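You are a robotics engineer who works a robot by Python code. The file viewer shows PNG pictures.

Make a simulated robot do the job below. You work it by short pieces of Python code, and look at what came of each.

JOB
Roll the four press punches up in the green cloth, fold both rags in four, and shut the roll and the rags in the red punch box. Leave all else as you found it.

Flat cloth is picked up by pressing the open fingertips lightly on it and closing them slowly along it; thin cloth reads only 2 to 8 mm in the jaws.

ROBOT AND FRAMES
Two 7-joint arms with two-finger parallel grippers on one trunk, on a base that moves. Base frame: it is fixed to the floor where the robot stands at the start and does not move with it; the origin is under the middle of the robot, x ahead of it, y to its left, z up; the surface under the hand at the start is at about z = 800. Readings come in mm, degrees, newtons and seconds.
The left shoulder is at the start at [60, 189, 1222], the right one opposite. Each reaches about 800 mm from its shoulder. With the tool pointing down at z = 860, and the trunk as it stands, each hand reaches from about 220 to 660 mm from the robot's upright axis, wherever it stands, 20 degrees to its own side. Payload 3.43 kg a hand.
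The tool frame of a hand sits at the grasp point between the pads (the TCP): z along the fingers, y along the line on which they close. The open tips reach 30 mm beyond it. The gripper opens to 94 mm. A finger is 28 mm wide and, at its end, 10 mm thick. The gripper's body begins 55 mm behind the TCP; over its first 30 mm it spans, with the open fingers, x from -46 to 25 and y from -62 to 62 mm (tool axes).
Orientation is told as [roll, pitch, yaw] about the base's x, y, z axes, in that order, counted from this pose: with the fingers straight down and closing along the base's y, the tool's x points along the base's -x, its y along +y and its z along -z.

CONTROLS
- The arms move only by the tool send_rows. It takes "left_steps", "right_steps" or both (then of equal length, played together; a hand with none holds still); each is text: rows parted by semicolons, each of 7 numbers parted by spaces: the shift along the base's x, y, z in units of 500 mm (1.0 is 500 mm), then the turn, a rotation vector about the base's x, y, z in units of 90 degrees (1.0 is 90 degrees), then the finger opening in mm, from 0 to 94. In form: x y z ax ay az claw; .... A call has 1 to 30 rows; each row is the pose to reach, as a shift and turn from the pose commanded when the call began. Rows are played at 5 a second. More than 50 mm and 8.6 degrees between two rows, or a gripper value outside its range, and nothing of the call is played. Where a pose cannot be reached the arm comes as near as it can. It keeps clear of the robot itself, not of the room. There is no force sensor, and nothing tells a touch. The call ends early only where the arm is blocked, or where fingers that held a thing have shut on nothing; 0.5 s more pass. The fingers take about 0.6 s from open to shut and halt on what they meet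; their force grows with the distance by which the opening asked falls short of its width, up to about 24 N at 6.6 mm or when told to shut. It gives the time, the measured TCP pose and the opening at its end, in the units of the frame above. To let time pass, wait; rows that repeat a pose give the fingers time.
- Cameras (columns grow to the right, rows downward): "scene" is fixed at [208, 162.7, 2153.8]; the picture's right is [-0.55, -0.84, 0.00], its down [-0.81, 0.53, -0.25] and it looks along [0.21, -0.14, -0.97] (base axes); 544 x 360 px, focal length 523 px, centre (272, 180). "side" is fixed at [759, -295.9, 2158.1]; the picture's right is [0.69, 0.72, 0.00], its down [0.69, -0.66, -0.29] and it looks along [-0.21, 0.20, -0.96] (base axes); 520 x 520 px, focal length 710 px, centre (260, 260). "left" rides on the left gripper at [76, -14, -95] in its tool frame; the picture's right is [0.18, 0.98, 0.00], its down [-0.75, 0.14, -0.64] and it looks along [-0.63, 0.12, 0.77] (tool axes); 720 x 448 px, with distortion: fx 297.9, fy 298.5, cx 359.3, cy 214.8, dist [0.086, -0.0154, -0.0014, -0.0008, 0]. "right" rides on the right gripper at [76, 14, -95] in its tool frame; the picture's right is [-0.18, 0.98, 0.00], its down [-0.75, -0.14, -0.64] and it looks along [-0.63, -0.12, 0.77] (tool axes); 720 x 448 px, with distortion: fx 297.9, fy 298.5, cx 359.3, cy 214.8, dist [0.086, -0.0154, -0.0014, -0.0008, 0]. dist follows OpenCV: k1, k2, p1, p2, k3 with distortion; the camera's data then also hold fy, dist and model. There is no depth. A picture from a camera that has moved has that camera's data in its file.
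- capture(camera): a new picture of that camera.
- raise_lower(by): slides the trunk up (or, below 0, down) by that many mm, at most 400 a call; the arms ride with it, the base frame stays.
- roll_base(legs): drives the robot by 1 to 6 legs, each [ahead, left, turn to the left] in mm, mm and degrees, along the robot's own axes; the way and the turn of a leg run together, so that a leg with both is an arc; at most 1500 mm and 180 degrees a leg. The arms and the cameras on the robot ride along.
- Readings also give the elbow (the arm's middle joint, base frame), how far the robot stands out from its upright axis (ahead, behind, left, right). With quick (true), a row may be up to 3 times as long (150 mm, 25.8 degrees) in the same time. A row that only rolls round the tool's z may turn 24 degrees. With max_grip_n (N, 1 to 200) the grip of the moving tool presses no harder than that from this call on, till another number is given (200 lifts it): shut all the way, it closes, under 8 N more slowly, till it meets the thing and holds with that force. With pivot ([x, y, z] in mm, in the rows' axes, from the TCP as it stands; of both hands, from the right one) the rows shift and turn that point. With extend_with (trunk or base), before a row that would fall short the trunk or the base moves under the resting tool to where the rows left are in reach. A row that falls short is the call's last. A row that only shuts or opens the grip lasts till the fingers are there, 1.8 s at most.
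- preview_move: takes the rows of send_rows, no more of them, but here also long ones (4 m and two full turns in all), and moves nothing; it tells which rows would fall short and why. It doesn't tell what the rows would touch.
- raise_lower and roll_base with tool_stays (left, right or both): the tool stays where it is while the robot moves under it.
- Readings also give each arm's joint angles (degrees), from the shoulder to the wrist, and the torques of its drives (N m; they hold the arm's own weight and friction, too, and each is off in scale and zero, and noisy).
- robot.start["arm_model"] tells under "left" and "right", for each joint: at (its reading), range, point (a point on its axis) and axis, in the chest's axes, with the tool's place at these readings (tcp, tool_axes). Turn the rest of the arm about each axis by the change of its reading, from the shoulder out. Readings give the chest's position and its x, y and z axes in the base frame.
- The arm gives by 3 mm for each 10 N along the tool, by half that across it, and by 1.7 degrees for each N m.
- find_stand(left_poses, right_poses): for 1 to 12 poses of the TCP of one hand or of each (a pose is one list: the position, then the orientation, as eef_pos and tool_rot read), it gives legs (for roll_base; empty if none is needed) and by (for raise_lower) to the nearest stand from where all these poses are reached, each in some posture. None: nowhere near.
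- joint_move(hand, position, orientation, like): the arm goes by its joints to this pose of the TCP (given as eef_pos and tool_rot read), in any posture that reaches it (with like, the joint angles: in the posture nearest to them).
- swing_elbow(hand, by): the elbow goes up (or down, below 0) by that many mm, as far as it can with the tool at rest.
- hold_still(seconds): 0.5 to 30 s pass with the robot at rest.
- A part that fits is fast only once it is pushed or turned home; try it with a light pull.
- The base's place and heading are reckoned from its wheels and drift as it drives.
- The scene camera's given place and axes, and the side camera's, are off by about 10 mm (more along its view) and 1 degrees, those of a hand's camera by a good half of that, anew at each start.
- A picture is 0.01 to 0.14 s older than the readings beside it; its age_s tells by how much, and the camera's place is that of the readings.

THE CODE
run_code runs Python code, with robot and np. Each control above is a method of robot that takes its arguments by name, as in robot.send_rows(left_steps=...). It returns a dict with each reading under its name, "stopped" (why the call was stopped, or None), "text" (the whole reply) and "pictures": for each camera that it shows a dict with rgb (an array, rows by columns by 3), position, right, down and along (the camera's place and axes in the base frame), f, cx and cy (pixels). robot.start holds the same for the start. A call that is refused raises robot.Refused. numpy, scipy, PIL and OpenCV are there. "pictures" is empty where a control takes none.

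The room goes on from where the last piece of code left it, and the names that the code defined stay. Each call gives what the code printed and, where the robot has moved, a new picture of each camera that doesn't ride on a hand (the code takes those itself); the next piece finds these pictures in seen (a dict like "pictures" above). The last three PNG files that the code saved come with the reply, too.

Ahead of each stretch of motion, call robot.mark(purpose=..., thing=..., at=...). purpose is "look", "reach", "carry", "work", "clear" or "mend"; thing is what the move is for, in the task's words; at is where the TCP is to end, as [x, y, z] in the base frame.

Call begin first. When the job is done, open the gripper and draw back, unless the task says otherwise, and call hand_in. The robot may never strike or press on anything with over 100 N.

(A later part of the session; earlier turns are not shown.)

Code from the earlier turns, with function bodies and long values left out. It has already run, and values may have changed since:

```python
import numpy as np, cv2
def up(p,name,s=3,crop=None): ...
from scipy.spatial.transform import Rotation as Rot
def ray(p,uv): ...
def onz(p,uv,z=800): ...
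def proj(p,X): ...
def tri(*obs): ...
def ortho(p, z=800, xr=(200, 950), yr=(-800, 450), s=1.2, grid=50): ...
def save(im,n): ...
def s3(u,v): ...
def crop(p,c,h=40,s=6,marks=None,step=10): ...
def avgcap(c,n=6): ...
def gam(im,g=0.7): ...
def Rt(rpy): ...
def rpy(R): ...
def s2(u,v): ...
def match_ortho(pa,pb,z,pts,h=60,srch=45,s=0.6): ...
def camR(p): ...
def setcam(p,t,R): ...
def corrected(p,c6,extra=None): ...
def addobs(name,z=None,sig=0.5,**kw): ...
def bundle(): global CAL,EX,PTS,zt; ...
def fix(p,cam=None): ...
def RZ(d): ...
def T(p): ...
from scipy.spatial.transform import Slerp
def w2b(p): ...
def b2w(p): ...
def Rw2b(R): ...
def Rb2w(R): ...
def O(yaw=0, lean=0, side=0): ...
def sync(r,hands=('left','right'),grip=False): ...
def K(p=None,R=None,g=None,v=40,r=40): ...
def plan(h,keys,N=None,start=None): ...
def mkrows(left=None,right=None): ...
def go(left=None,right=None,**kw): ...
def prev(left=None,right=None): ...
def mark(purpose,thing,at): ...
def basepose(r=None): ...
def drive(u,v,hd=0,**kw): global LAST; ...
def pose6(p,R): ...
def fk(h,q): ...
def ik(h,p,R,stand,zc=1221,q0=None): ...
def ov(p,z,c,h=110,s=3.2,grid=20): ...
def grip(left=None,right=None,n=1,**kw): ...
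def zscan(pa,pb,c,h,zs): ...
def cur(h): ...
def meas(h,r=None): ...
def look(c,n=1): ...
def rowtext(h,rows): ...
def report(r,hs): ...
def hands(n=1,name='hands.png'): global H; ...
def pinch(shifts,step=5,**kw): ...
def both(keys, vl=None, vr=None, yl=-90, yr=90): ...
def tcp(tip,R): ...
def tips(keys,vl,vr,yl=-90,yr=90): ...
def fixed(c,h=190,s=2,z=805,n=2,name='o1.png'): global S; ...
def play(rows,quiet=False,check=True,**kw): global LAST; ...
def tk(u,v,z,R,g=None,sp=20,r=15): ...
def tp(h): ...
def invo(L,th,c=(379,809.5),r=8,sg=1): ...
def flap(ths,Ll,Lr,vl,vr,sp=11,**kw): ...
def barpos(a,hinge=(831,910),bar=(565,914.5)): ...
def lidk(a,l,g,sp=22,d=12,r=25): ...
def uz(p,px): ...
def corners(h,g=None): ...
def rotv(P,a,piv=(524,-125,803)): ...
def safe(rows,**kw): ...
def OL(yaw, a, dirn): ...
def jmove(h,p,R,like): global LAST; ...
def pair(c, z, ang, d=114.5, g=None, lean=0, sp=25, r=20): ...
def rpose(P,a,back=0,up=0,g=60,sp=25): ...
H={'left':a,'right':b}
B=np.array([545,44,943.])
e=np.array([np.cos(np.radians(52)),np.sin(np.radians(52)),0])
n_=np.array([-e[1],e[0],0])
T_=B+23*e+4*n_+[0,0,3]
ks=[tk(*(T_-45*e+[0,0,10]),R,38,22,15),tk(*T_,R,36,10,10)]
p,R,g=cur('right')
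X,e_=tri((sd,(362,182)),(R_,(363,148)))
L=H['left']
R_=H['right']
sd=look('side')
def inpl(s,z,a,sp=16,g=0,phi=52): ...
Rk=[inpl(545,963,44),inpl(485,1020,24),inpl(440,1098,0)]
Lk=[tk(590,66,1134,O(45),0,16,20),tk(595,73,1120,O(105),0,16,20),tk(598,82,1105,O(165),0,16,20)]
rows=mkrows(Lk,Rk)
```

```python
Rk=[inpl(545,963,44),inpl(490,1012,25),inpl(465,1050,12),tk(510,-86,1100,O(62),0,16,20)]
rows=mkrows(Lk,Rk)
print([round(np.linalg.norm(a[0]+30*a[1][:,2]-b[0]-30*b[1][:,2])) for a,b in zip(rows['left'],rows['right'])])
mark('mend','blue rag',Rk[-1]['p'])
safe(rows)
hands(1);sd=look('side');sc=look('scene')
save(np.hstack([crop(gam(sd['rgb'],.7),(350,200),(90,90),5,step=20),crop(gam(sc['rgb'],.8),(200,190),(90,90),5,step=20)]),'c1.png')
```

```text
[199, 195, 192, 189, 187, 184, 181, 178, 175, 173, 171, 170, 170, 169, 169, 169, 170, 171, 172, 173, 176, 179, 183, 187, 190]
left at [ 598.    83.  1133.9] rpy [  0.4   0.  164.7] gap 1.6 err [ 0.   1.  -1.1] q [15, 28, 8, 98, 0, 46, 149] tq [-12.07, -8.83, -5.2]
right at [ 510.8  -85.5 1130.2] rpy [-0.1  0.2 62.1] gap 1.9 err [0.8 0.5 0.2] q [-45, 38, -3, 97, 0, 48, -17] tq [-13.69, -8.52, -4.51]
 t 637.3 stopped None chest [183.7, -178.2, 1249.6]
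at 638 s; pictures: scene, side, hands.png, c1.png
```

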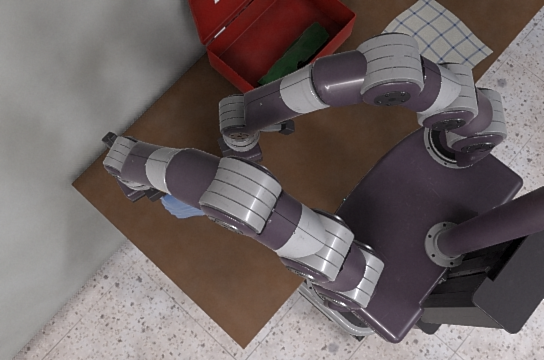

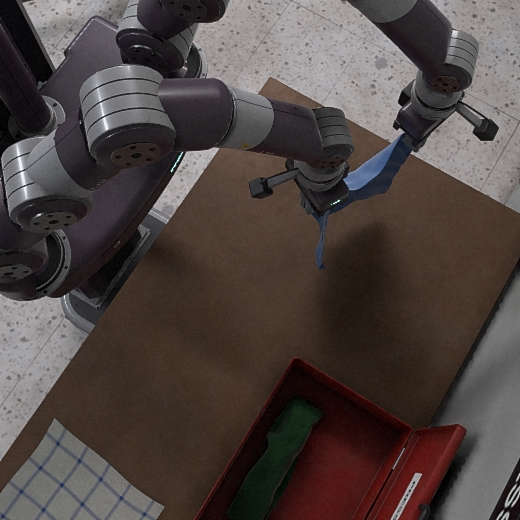

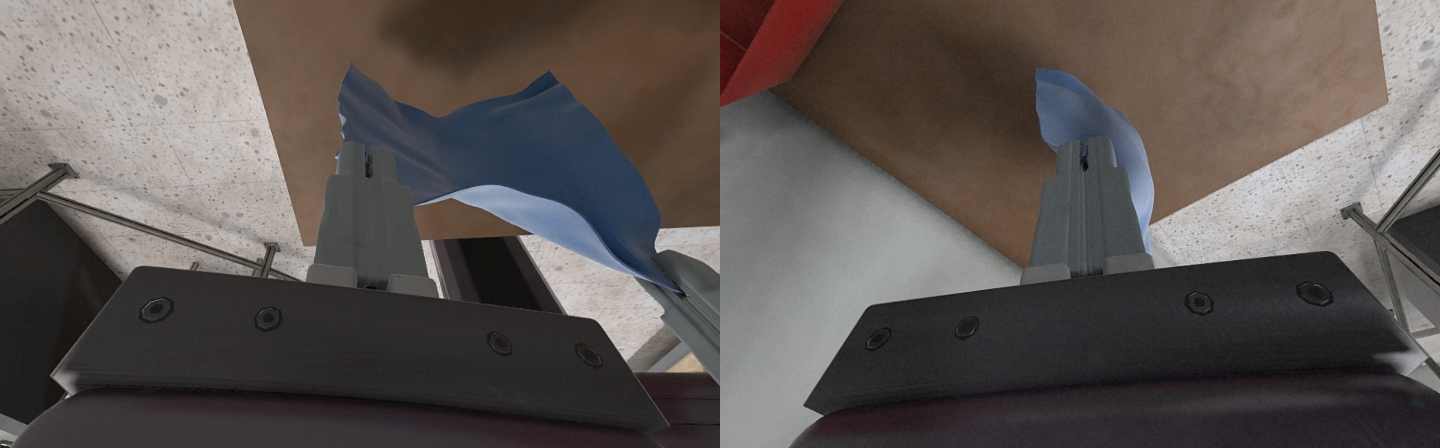

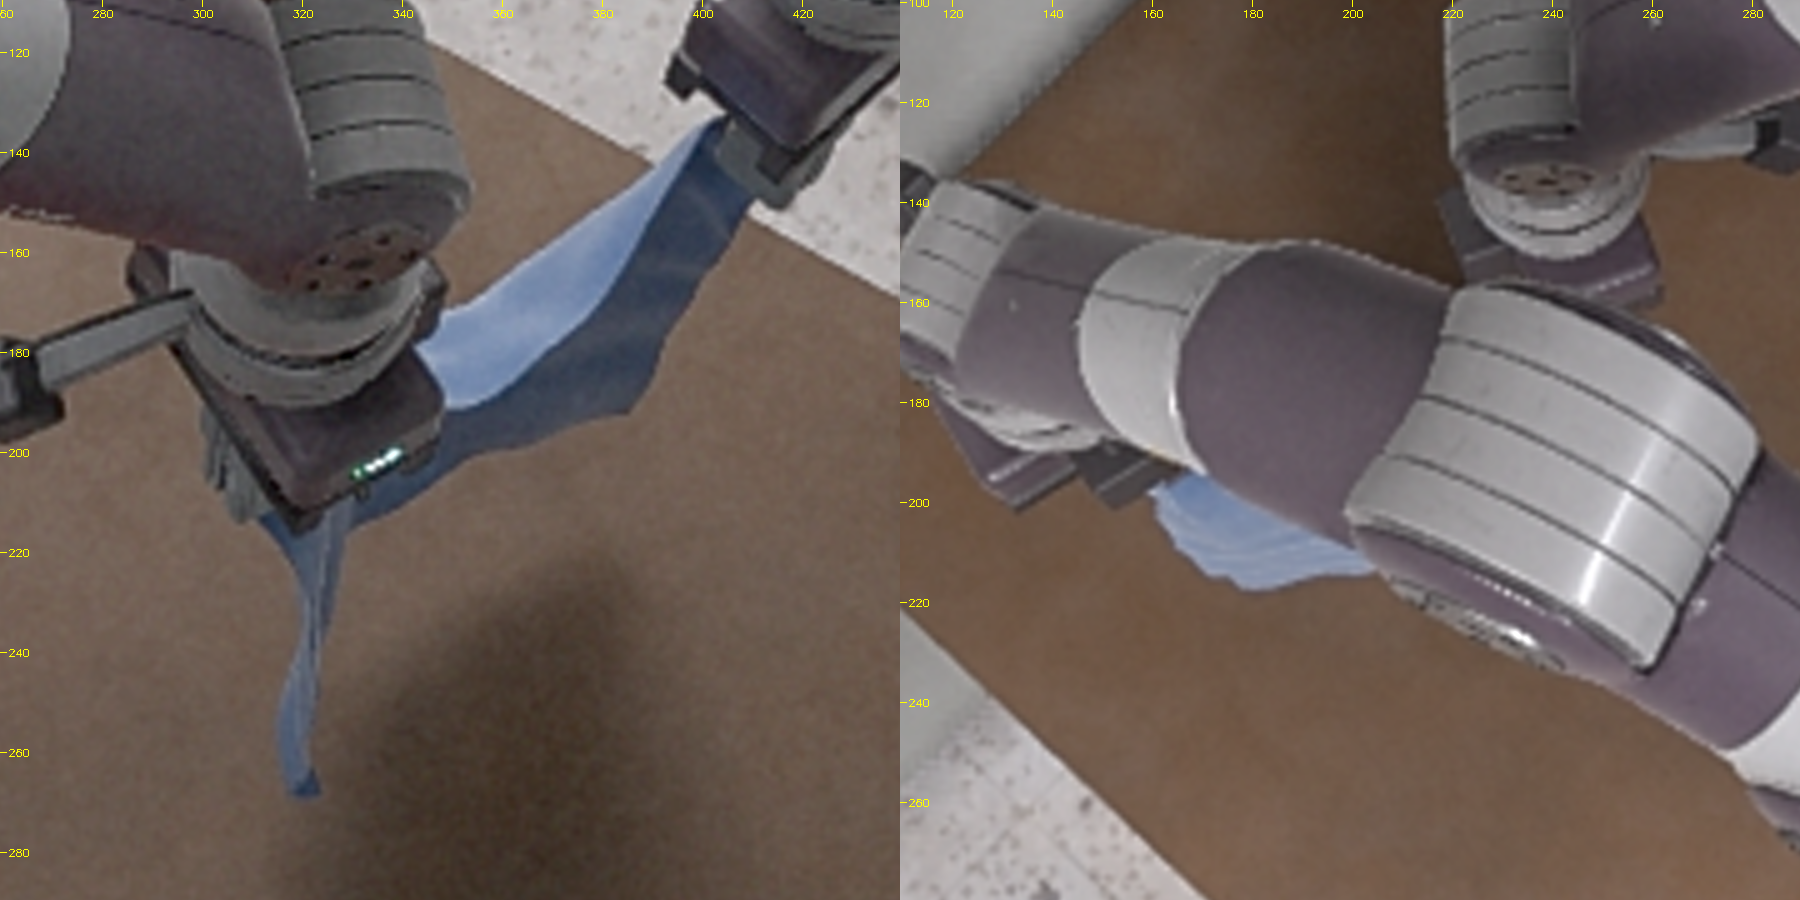

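```python
def dirv(a): return np.array([np.cos(np.radians(a)),np.sin(np.radians(a))])
hh=dirv(158);SL=np.array([695,-28.]);SR=SL-205*dirv(68)
prof=[(0,1076,20,163,8),(22,1040,18,164,7),(110,958,20,170,3),(200,871,18,178,0),(255,826,14,184,0),(280,814,10,186,0)]
Lk=[tk(*(SL+x*hh),z,O(yw,ln),0,sp,25) for x,z,sp,yw,ln in prof]
Rk=[tk(*(SR+x*hh),z,O(68,0),0,sp,25) for x,z,sp,yw,ln in prof]
def both(Lk,Rk,slow=1.0):
    # same path parameter for both hands
    out={}
    st={h:cur(h) for h in('left','right')}
    M=200;n=len(Lk);s=np.linspace(0,n,n*M+1);D={}
    for h,keys in(('left',Lk),('right',Rk)):
        p,R,g=st[h];Ps=[p];Rs=[R];Gs=[g];V=[];Rr=[0]
        for k in keys:
            Ps.append(Ps[-1] if k['p'] is None else np.array(k['p'],float));Rs.append(Rs[-1] if k['R'] is None else k['R']);Gs.append(Gs[-1] if k['g'] is None else k['g']);V.append(k['v']);Rr.append(k['r'])
        D[h]=[np.array(Ps),Rs,Gs,V,Rr]
    Ls=np.maximum(*[np.linalg.norm(np.diff(D[h][0],axis=0),axis=1) for h in D])+1e-6
    dcs=[]
    for h in D:
        Ps,Rs,Gs,V,Rr=D[h]
        pos=np.stack([np.interp(s,range(n+1),Ps[:,i]) for i in range(3)],1)
        for i in range(1,n):
            r=min(Rr[i],Ls[i-1]*.5,Ls[i]*.5)
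            if r<.5: continue
            a=i-r/Ls[i-1];b=i+r/Ls[i];A=Ps[i]+(Ps[i-1]-Ps[i])*r/Ls[i-1];B=Ps[i]+(Ps[i+1]-Ps[i])*r/Ls[i]
            m=(s>=a)&(s<=b);t=np.where(s[m]<i,.5*(s[m]-a)/(i-a),.5+.5*(s[m]-i)/(b-i))[:,None]
            pos[m]=(1-t)**2*A+2*t*(1-t)*Ps[i]+t*t*B
        sl=Slerp(range(n+1),Rot.from_matrix(np.array(Rs)));rot=sl(s);gr=np.interp(s,range(n+1),Gs)
        dcs+= [np.linalg.norm(np.diff(pos,axis=0),axis=1)/np.repeat(V,M),np.degrees((rot[1:]*rot[:-1].inv()).magnitude())/7.8,np.abs(np.diff(gr))/30]
        D[h]=(pos,sl,gr)
    c=np.r_[0,np.cumsum(np.maximum.reduce(dcs)+1e-9)];C=c[-1]
    N=max(1,int(np.ceil(C*slow+(1 if C>1 else 0))));w=np.ones(N)
    if N>2: w[0]=w[-1]=.5
    ss=np.clip(np.interp(np.cumsum(w)/w.sum()*C,c,s),0,n)
    for h,(pos,sl,gr) in D.items():
        rr=sl(ss).as_matrix();out[h]=[(np.array([np.interp(x,s,pos[:,i]) for i in range(3)]),rr[j],float(np.interp(x,s,gr))) for j,x in enumerate(ss)]
    return out
def pv(rows):
    N=len(next(iter(rows.values())));ix=np.unique(np.linspace(0,N-1,min(N,30)).round().astype(int))
    r=robot.preview_move(**{h+'_steps':rowtext(h,[rows[h][i] for i in ix]) for h in rows});print(N,'rows:',r['text'][:900])
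    if len(rows)==2: print([round(np.linalg.norm(a[0]+30*a[1][:,2]-b[0]-30*b[1][:,2])) for a,b in zip(rows['left'],rows['right'])])
rows=both(Lk,Rk);pv(rows)
```

```text
33 rows: every row is in reach
[191, 192, 194, 196, 197, 199, 201, 203, 204, 205, 205, 205, 205, 205, 205, 205, 205, 205, 205, 205, 205, 205, 205, 205, 205, 205, 205, 205, 205, 205, 205, 205, 205]
at 642 s; pictures: scene, side
```

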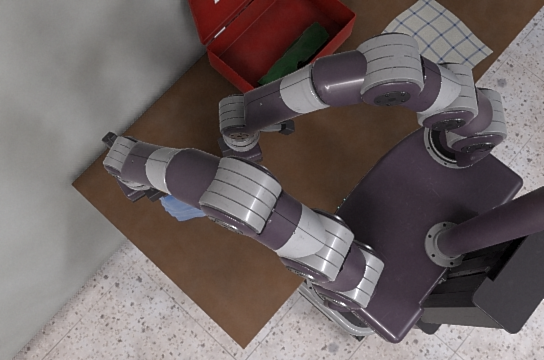

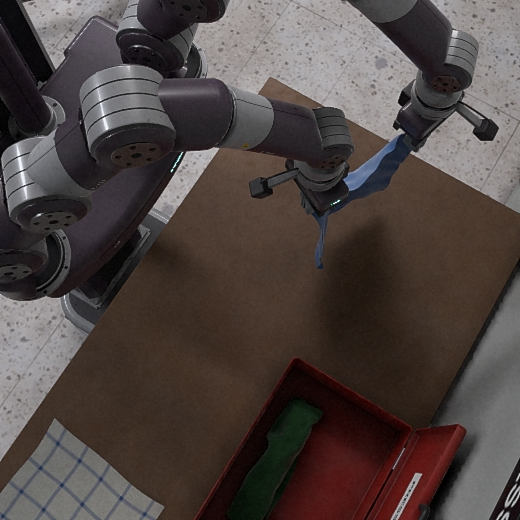

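```python
SR=SL-200*dirv(68)
Rk=[tk(*(SR+x*hh),z,O(68,0),0,sp,25) for x,z,sp,yw,ln in prof]
rows=both(Lk,Rk)
mark('mend','blue rag',Rk[-1]['p'])
safe(rows)
hands(1);fixed((520,-45),h=220,s=2,z=803,n=1)
```

```text
left at [435.6  77.4 843.6] rpy [   0.5   -0.1 -174.4] gap 1.6 err [ 0.2  0.6 -0.4] q [24, 43, 51, 94, -3, -8, 165] tq [-11.41, -5.44, -1.01]
right at [ 360.6 -108.5  844.2] rpy [ 0.   0.1 68. ] gap 1.9 err [ 0.1 -0.   0.2] q [-60, 60, 22, 98, -2, 0, -6] tq [-12.75, -6.53, -0.91]
 t 649.7 stopped None chest [182.8, -178.2, 1249.8]
at 650 s; pictures: scene, side, hands.png, o1.png
```

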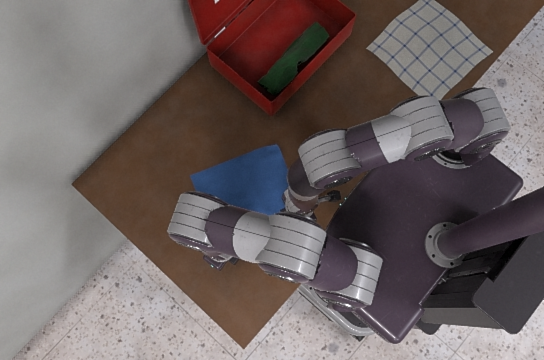

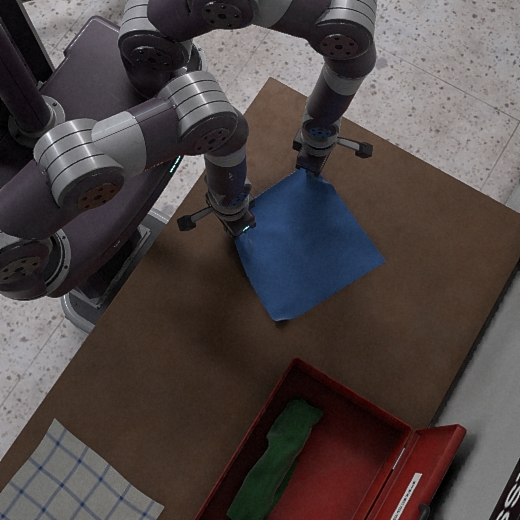

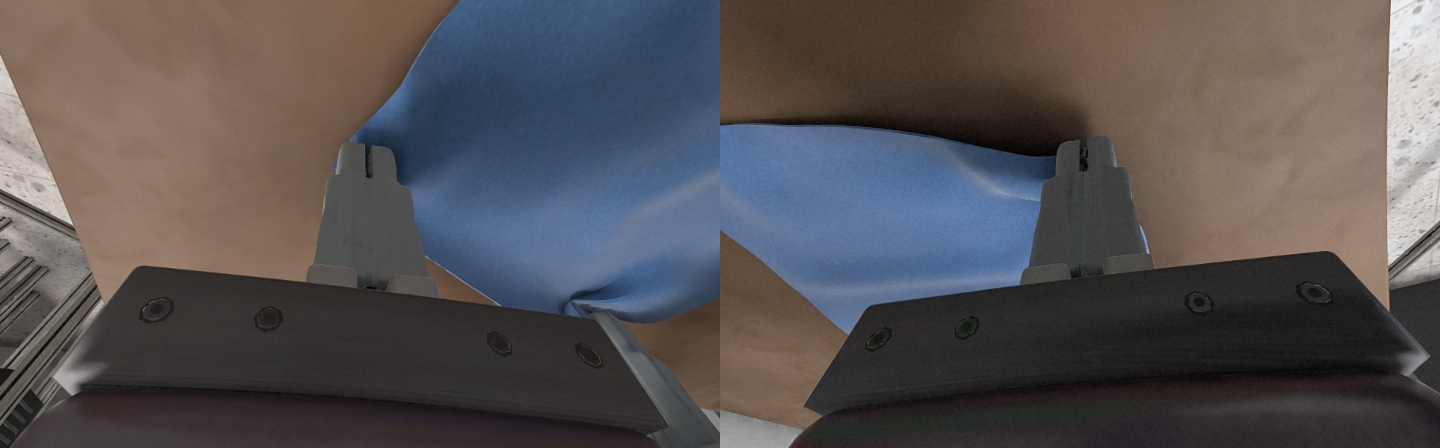

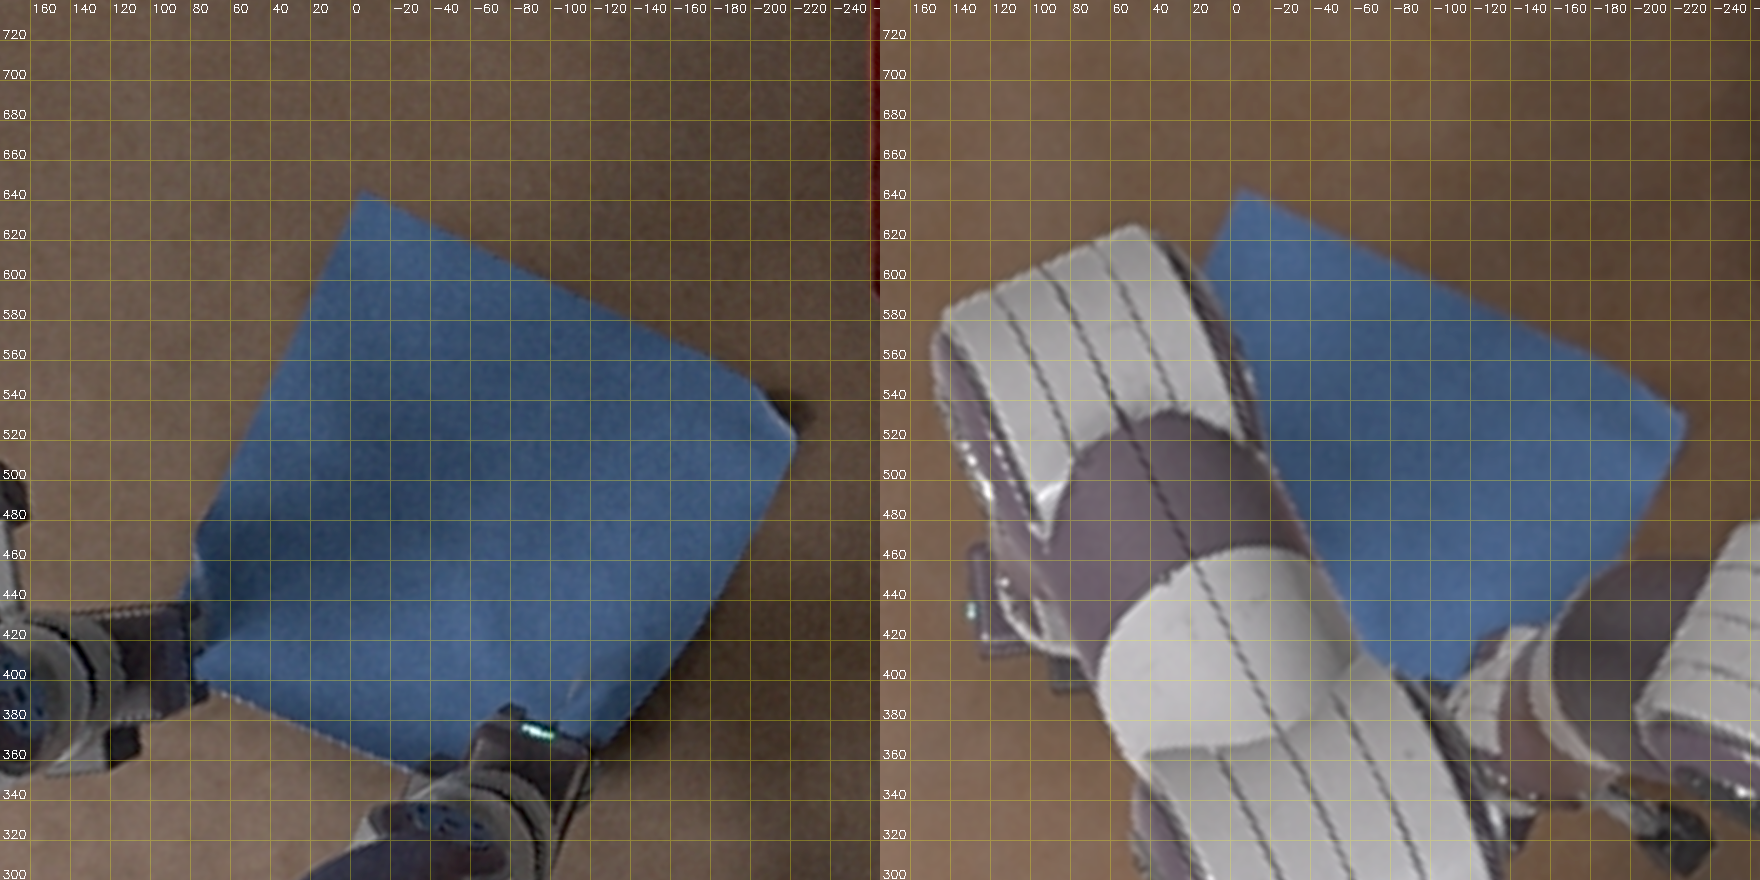

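```python
pl=tp('left');pr=tp('right')
Lk=[tk(*(pl[:2]+6*hh),816,O(186),32,8,5),tk(*(pl[:2]+16*hh),850,O(183),40,14,15),tk(405,45,935,O(110),52,22,15)]
Rk=[tk(*(pr[:2]+10*hh),815,O(68),32,8,5),tk(*(pr[:2]+26*hh),850,O(68),40,14,15),tk(430,-190,945,O(100),52,22,15)]
rows=both(Lk,Rk);pv(rows)
mark('clear','blue rag',Rk[-1]['p'])
safe(rows)
hands(1);fixed((490,-60),h=220,s=2,z=803,n=2)
```

```text
15 rows: every row is in reach
[200, 200, 200, 200, 200, 201, 203, 206, 209, 212, 217, 222, 227, 233, 237]
left at [405.1  46.4 964.7] rpy [  0.2   0.  109.8] gap 51.5 err [ 0.1  1.4 -0.3] q [19, 17, 48, 119, 0, -4, 91] tq [-7.71, -6.06, -1.61]
right at [ 431.4 -189.8  975. ] rpy [  0.2   0.3 100.2] gap 50.9 err [1.4 0.2 0. ] q [-42, 35, 22, 115, -1, 8, -58] tq [-10.61, -6.69, -1.56]
 t 653.4 stopped None chest [183.2, -178.5, 1253.2]
at 653 s; pictures: scene, side, hands.png, o1.png
```

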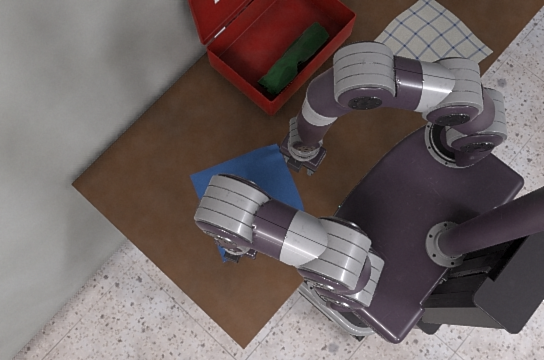

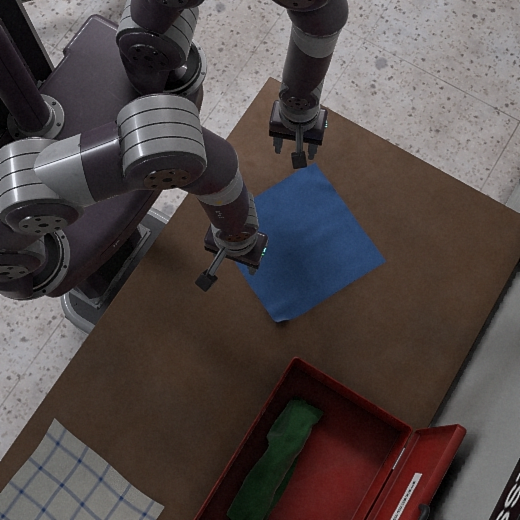

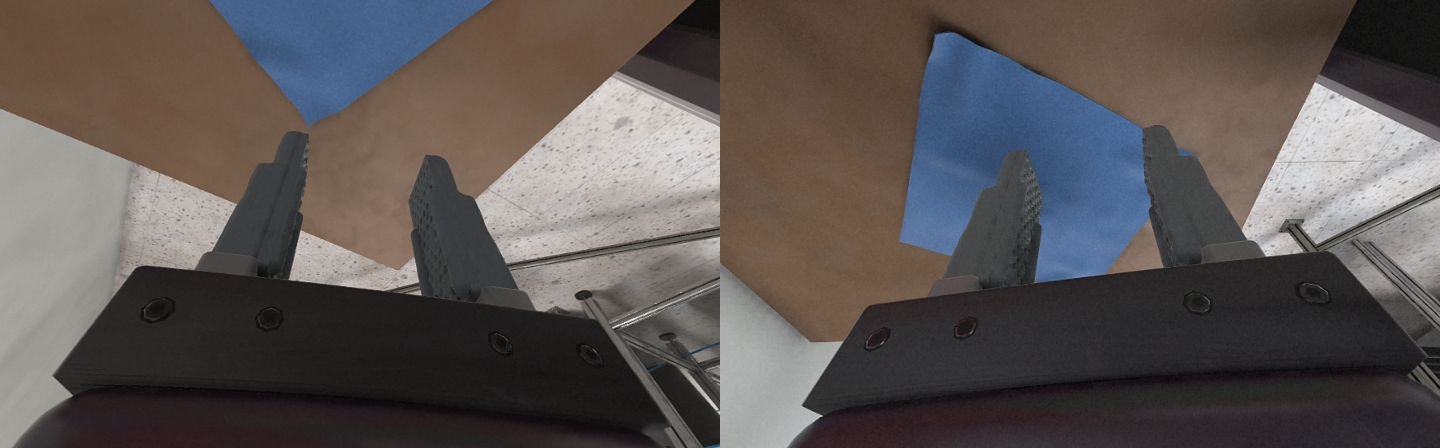

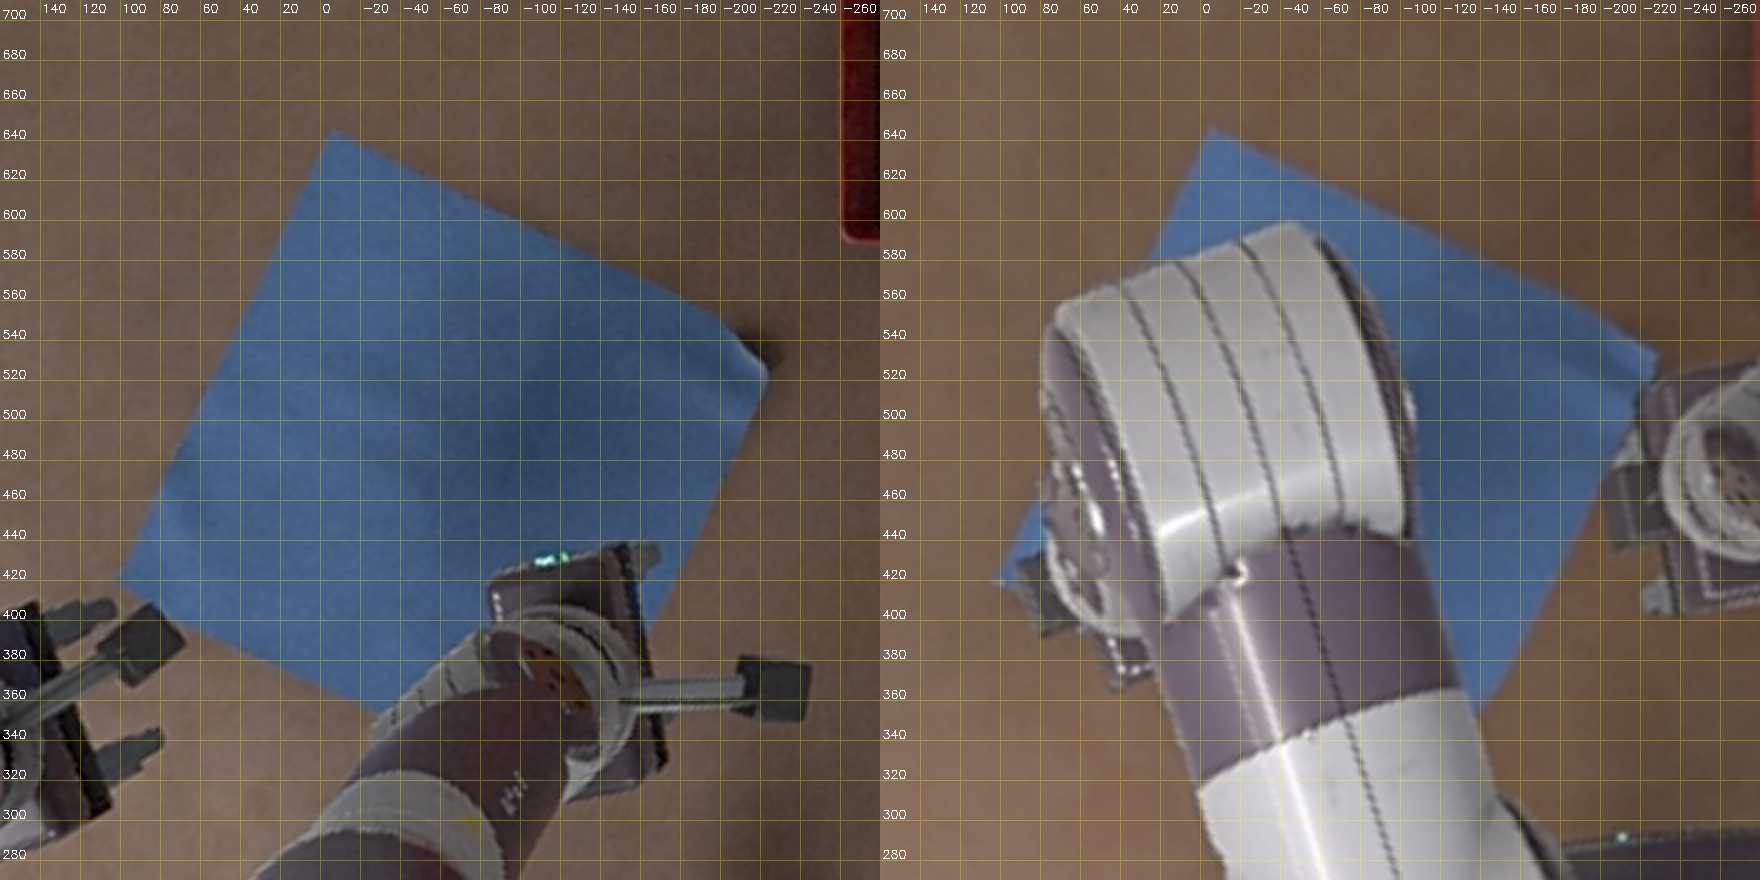

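```python
L=H['left'];R_=H['right']
print('A',onz(L,(310,125),803),'D',onz(R_,(180,241),803),'B',onz(R_,(477,153),803))
save(np.hstack([ortho(gam_(L) if False else L,803,(280,700),(-270,150),2,20),ortho(R_,803,(280,700),(-270,150),2,20)]),'o1.png')
```

```text
A [427.5  99.  803. ] D [656.6  -2.1 803. ] B [ 319.9 -119.1  803. ]
at 653 s; pictures: o1.png
```

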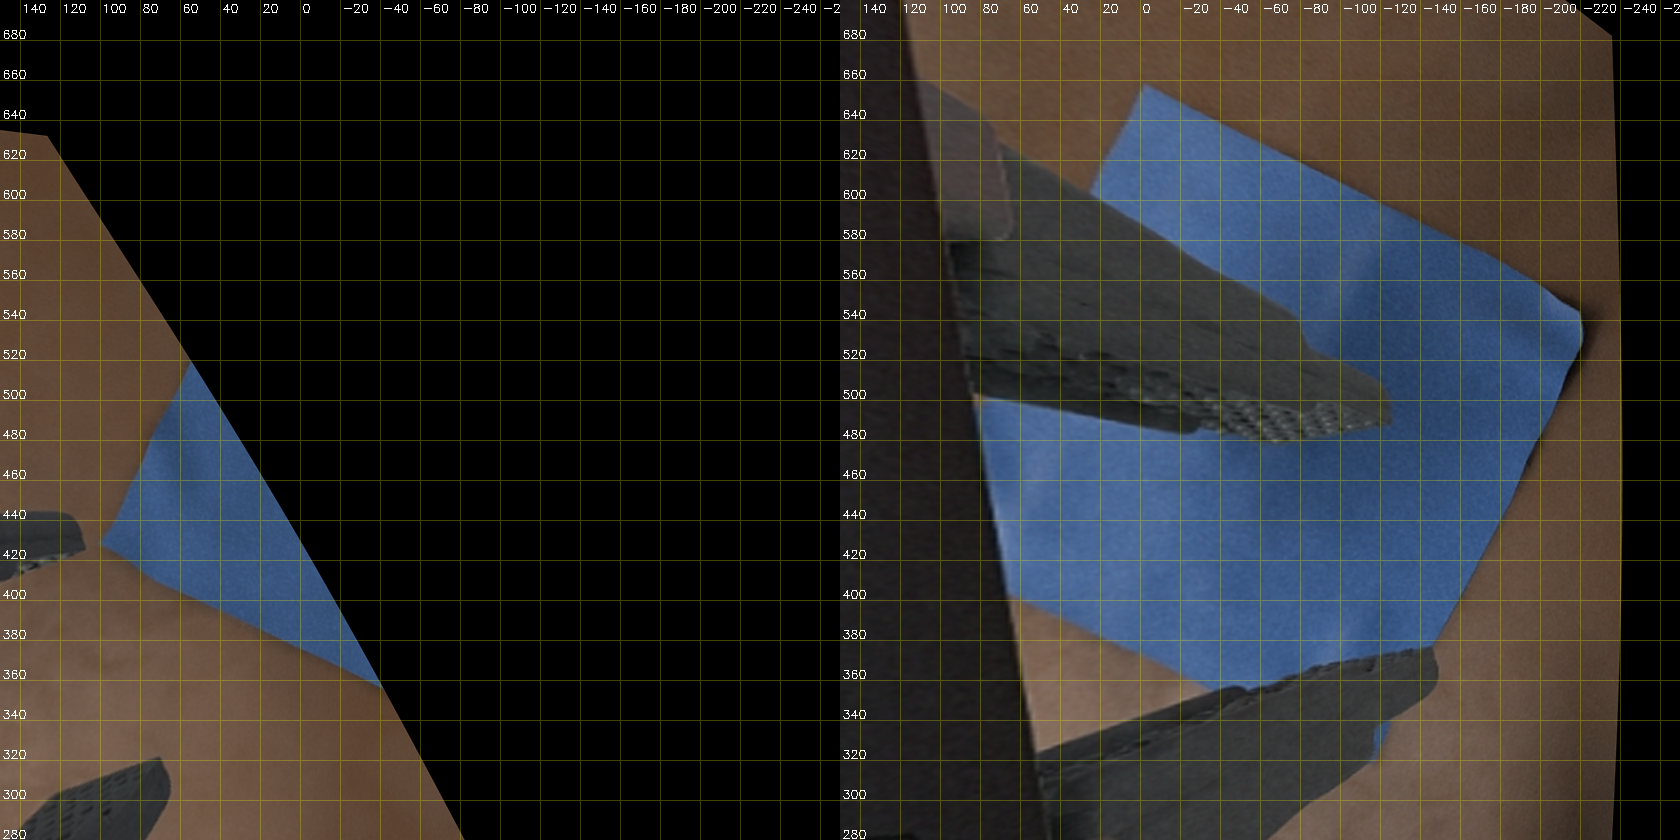

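```python
cM=np.array([487,-63.]);aM=-24.5
l1,r1=pair(cM,925,aM,215,52,sp=25);l2,r2=pair(cM,850,aM,215,52,sp=18)
l0=tk(398,15,935,O(35),52,25,15);r0=tk(510,-150,940,O(130),52,25,15)
rows=both([l0,l1,l2],[r0,r1,r2]);pv(rows)
mark('reach','blue rag',r2['p'])
safe(rows)
hands(2)
def lov(h,c,ang,hw=150,s=2.6,z=803,grid=20):
    # top view turned so that heading ang points up; c in the centre
    p=H[h] if isinstance(h,str) else h
    e=dirv(ang);n=dirv(ang+90);a=np.arange(hw,-hw,-1/s);Y,X=np.meshgrid(a,a)
    W=np.stack([c[0]+X*e[0]+Y*n[0],c[1]+X*e[1]+Y*n[1],np.full_like(X,z)],-1)
    uv=proj(p,W).astype(np.float32);im=np.ascontiguousarray(gam(cv2.remap(p['rgb'],uv[...,0],uv[...,1],cv2.INTER_CUBIC),.75));o=im.copy()
    for k in range(-(hw//grid)*grid,hw,grid):
        q=int(round((hw-k)*s));cv2.line(o,(0,q),(o.shape[1],q),(255,255,0),1);cv2.line(o,(q,0),(q,o.shape[0]),(255,255,0),1)
        for I in(im,o): cv2.putText(I,str(k),(2,q-2),0,.4,(255,255,255),1);cv2.putText(I,str(k),(q+2,12),0,.4,(255,255,255),1)
    return cv2.addWeighted(o,.25,im,.75,0)
save(np.hstack([lov('left',cM,aM,170),lov('right',cM,aM,170)]),'o1.png')
```

```text
23 rows: left hand would fall short: row 14, 15, 16, 17, 18, 19, 20, 21, 22, 23 (row 14: the arm would meet the robot's body; short by 3.0 mm and 6.0 degrees; another posture of the arm reaches the last pose; with extend_with the robot looks for a place from which the rows are in reach)
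[234, 228, 223, 218, 213, 210, 206, 204, 201, 200, 198, 198, 198, 199, 201, 204, 208, 211, 215, 215, 215, 215, 215]
left hand would fall short: row 14, 15, 16, 17, 18, 19, 20, 21, 22, 23 (row 14: the arm would meet the robot's body; short by 3.0 mm and 6.0 degrees; another posture of the arm reaches the last pose; with extend_with the robot looks for a place from which the rows are in reach)
Traceback (most recent call last):
  File "code220", line 6, in <module>
    safe(rows)
    ~~~~^^^^^^
  File "code159", line 3, in safe
    try: return play(rows,**kw)
                ~~~~^^^^^^^^^^^
  File "code29", line 9, in play
    if 'every row is in reach' not in pv['text']: print(pv['text']);raise RuntimeError('preview')
                                                                    ^^^^^^^^^^^^^^^^^^^^^^^^^^^^^
RuntimeError: preview
at 653 s; pictures: scene, side
```

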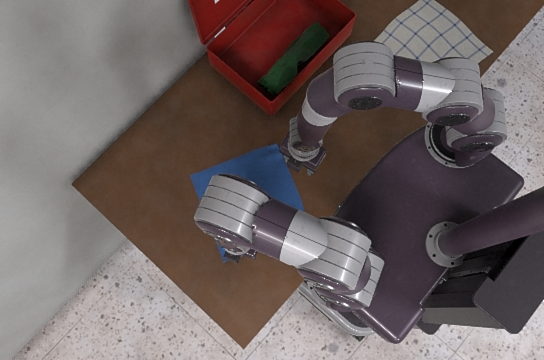

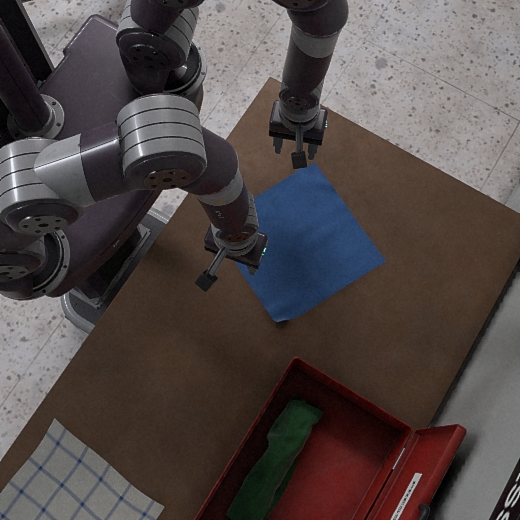

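```python
l1,r1=pair(cM,870,aM,215,52,sp=25);l2,r2=pair(cM,845,aM,215,52,sp=18)
l0=tk(400,15,895,O(35),52,25,15);r0=tk(510,-150,915,O(130),52,25,15)
seq=[pair(cM,801,aM,215,0),pair((500,-63),865,aM+5,215,0),pair((525,-65),928,-5,215,0),pair((527,-72),908,0,215,0),pair((527,-130),862,0,215,0),pair((527,-175),818,0,215,0)]
rows=both([l0,l1,l2],[r0,r1,r2]);pv(rows)
rows2=both([l0,l1,l2]+[s[0] for s in seq],[r0,r1,r2]+[s[1] for s in seq]);pv(rows2)
```

```text
20 rows: every row is in reach
[234, 228, 223, 218, 213, 209, 206, 203, 201, 200, 198, 197, 197, 199, 201, 204, 209, 213, 215, 215]
33 rows: every row is in reach
[233, 228, 222, 217, 213, 209, 206, 203, 201, 199, 198, 197, 197, 199, 202, 205, 210, 214, 215, 215, 215, 215, 215, 214, 213, 214, 215, 215, 215, 215, 215, 215, 215]
at 653 s; pictures: scene, side
```

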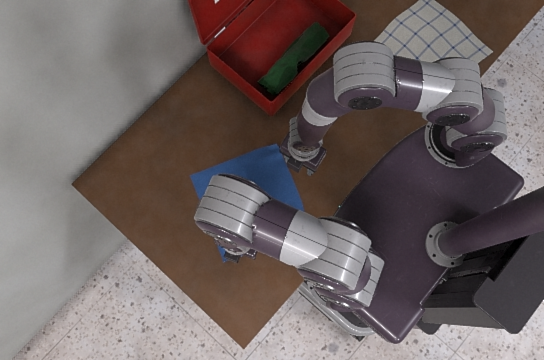

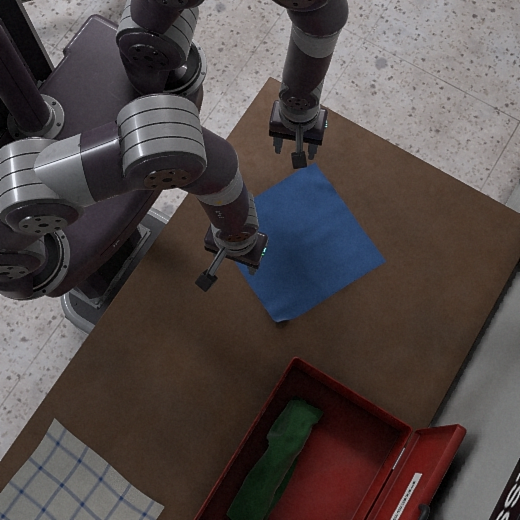

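```python
mark('reach','blue rag',r2['p'])
safe(rows)
hands(2)
def lov(h,c,ang,hw=150,s=2.6,z=803,grid=20):
    # top view turned so that heading ang points up; c in the centre
    p=H[h] if isinstance(h,str) else h
    e=dirv(ang);n=dirv(ang+90);a=np.arange(hw,-hw,-1/s);Y,X=np.meshgrid(a,a)
    W=np.stack([c[0]+X*e[0]+Y*n[0],c[1]+X*e[1]+Y*n[1],np.full_like(X,z)],-1)
    uv=proj(p,W).astype(np.float32);im=np.ascontiguousarray(gam(cv2.remap(p['rgb'],uv[...,0],uv[...,1],cv2.INTER_CUBIC),.75));o=im.copy()
    for k in range(-(hw//grid)*grid,hw,grid):
        q=int(round((hw-k)*s));cv2.line(o,(0,q),(o.shape[1],q),(255,255,0),1);cv2.line(o,(q,0),(q,o.shape[0]),(255,255,0),1)
        for I in(im,o): cv2.putText(I,str(k),(2,q-2),0,.4,(255,255,255),1);cv2.putText(I,str(k),(q+2,12),0,.4,(255,255,255),1)
    return cv2.addWeighted(o,.25,im,.75,0)
save(np.hstack([lov('left',cM,aM,170),lov('right',cM,aM,170)]),'o1.png')
```

```text
left at [389.1 -17.1 874.6] rpy [  0.4   0.  -25. ] gap 51.5 err [-0.1  1.3 -0.4] q [2, 34, 58, 107, 1, -20, -28] tq [-9.78, -4.77, 0.58]
right at [ 585.2 -107.5  875.2] rpy [  0.1  -0.  155.4] gap 50.9 err [0.4 0.1 0.2] q [-37, 73, 8, 67, 0, 32, -119] tq [-16.53, -8.65, -3.26]
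 t 657.9 stopped None chest [183.7, -178.5, 1253.2]
at 658 s; pictures: scene, side, hands.png, o1.png
```

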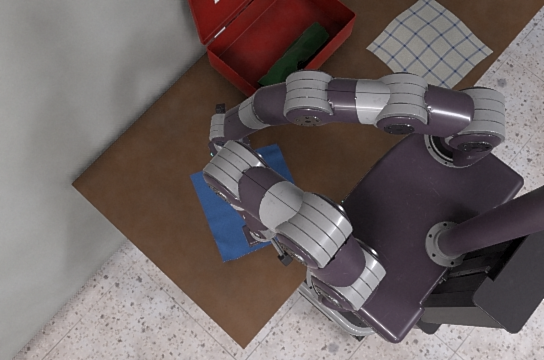

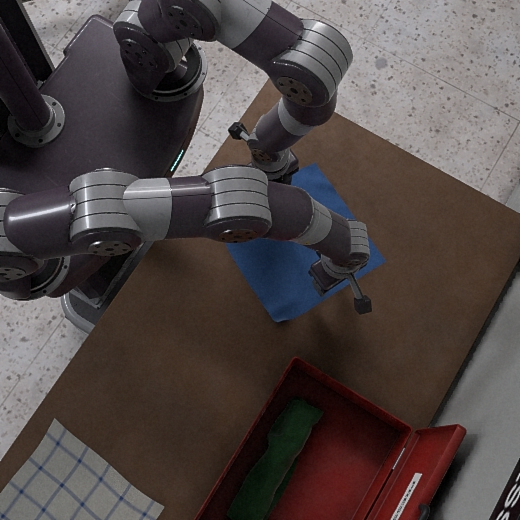

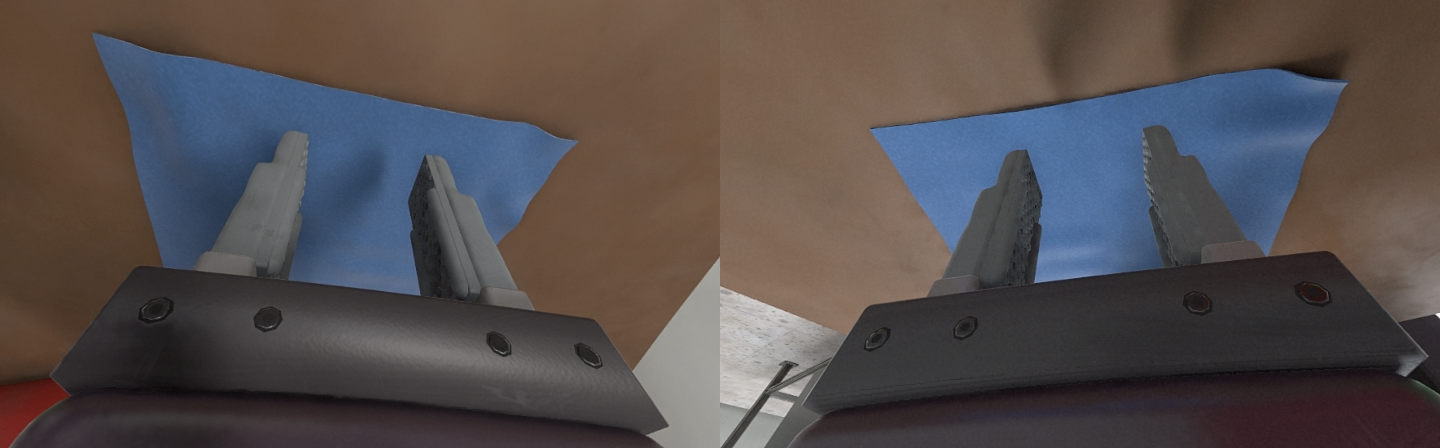

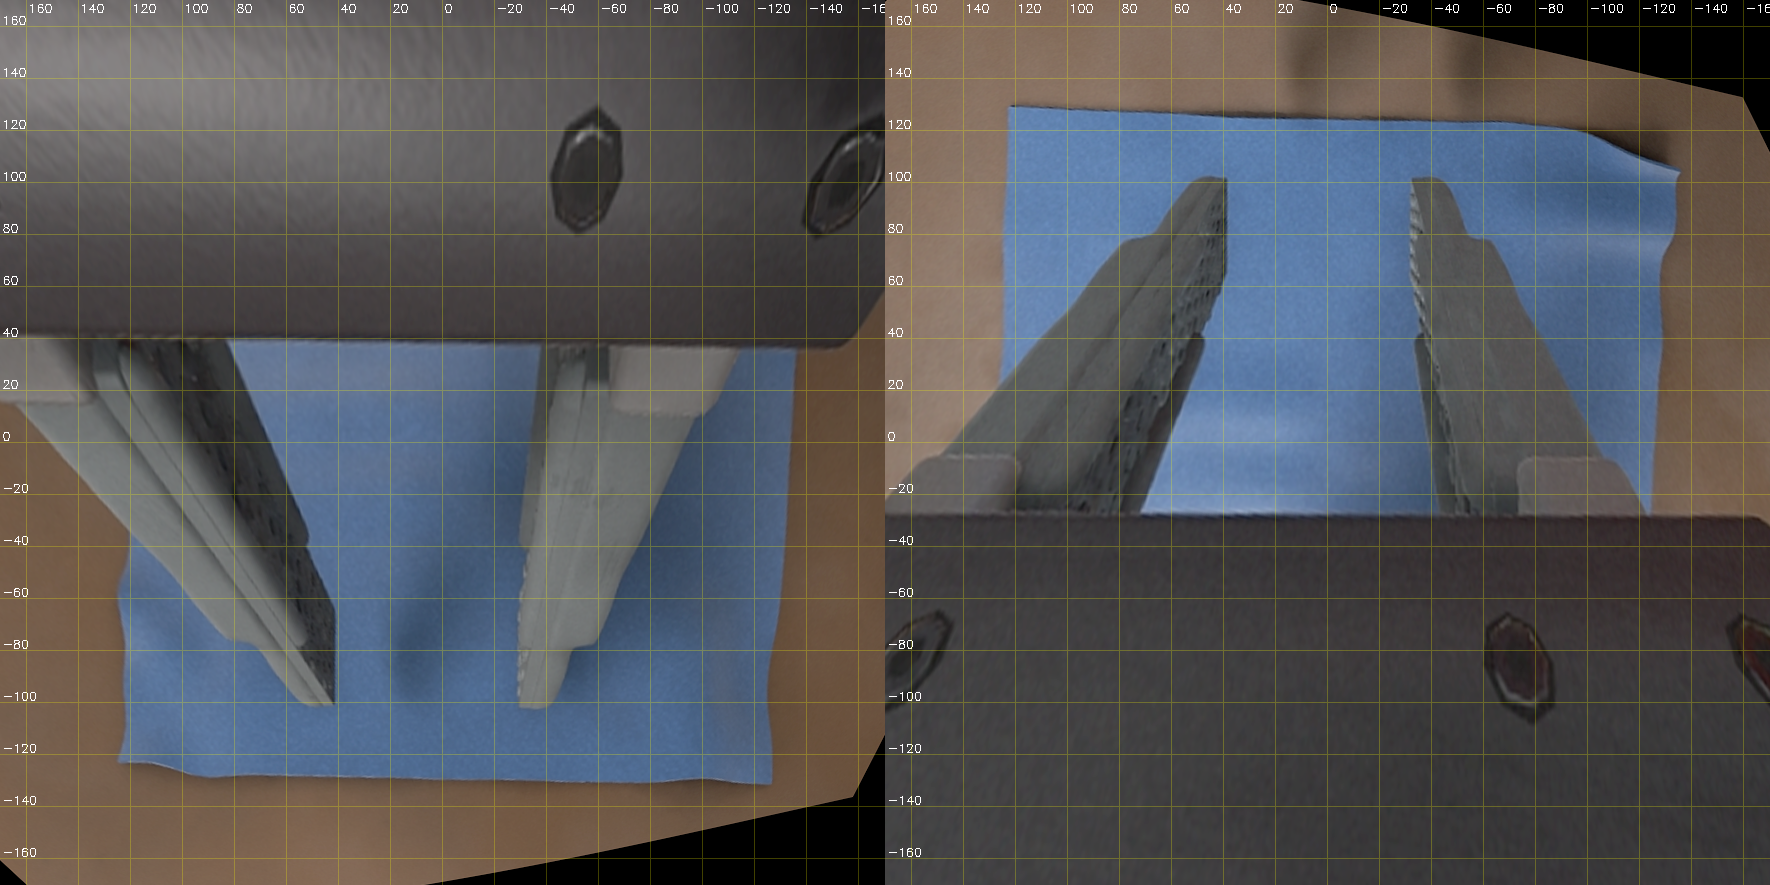

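```python
e=dirv(aM);n_=dirv(aM+90)
PL=cM-111*e-2.5*n_;PR=cM+107*e-3.5*n_
rows=both([K([*PL,839],O(aM-.5),52,14,3),K([*PL,830.9],O(aM-.5),52,4,3)],[K([*PR,839],O(aM+179.5),52,14,3),K([*PR,830.0],O(aM+179.5),52,4,3)])
mark('reach','blue rag',[*PR,830])
safe(rows)
hands(1)
```

```text
left at [385.1 -18.3 833.7] rpy [  0.    0.  -25.4] gap 51.5 err [0.1 1.  2.8] q [2, 43, 60, 99, 0, -22, -28] tq [-7.78, -3.5, 0.07]
right at [ 583.3 -110.9  831.2] rpy [ -0.2   0.1 154.9] gap 50.9 err [ 0.4 -0.4  1.2] q [-36, 80, 8, 61, 0, 30, -118] tq [-15.26, -8.27, -3.47]
 t 659.6 stopped None chest [183.4, -179.0, 1253.2]
at 660 s; pictures: scene, side, hands.png
```

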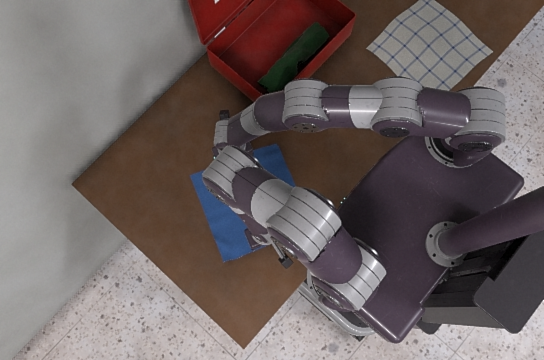

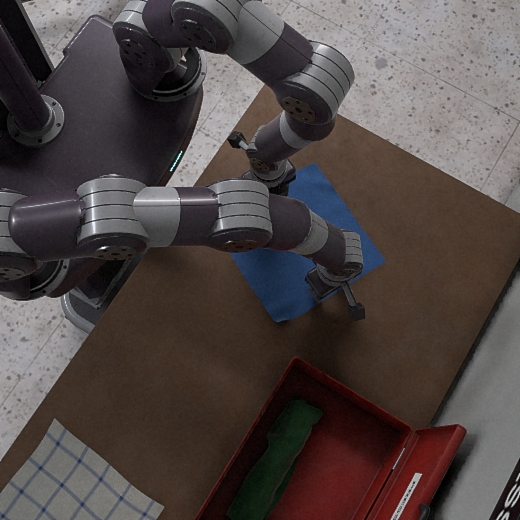

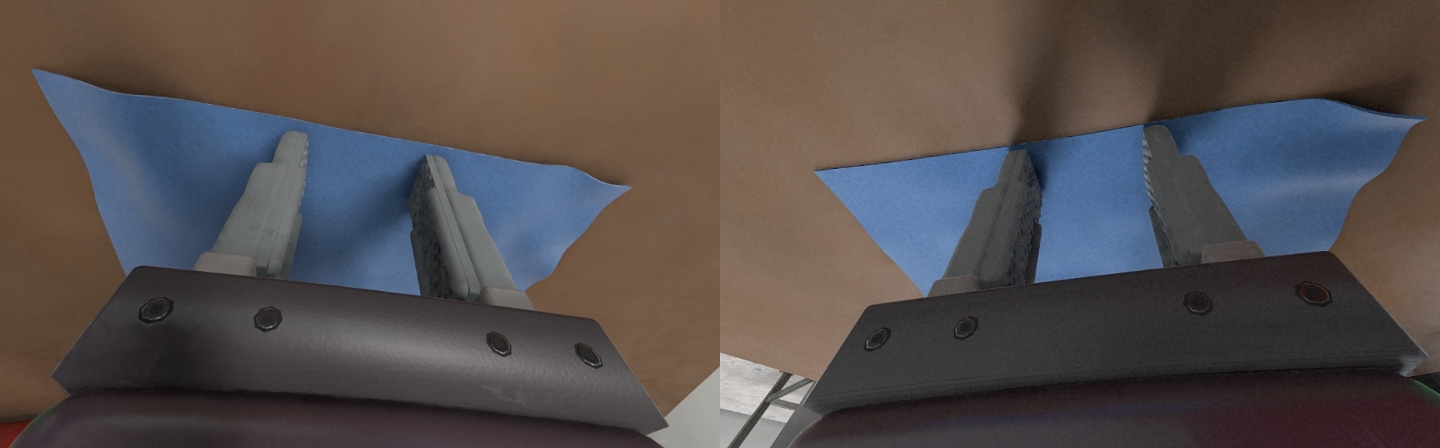

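```python
mark('work','blue rag',[*PR,830])
try: pinch({'left':[0,0,.7],'right':[0,0,-.8]})
except RuntimeError as ex: print(ex)
hands(1)
```

```text
left at [384.6 -19.  833.9] rpy [  0.1   0.1 -25.5] gap 2.6 err [-0.4  0.3  2.3] q [2, 43, 60, 99, 0, -22, -28] tq [-8.14, -3.82, 0.41]
right at [ 583.2 -111.   831. ] rpy [  0.1   0.1 155. ] gap 2.6 err [ 0.3 -0.5  1.8] q [-37, 81, 8, 61, 0, 30, -118] tq [-14.61, -7.36, -2.79]
 t 663.9 stopped None chest [182.7, -179.3, 1253.0]
at 664 s; pictures: scene, side, hands.png
```

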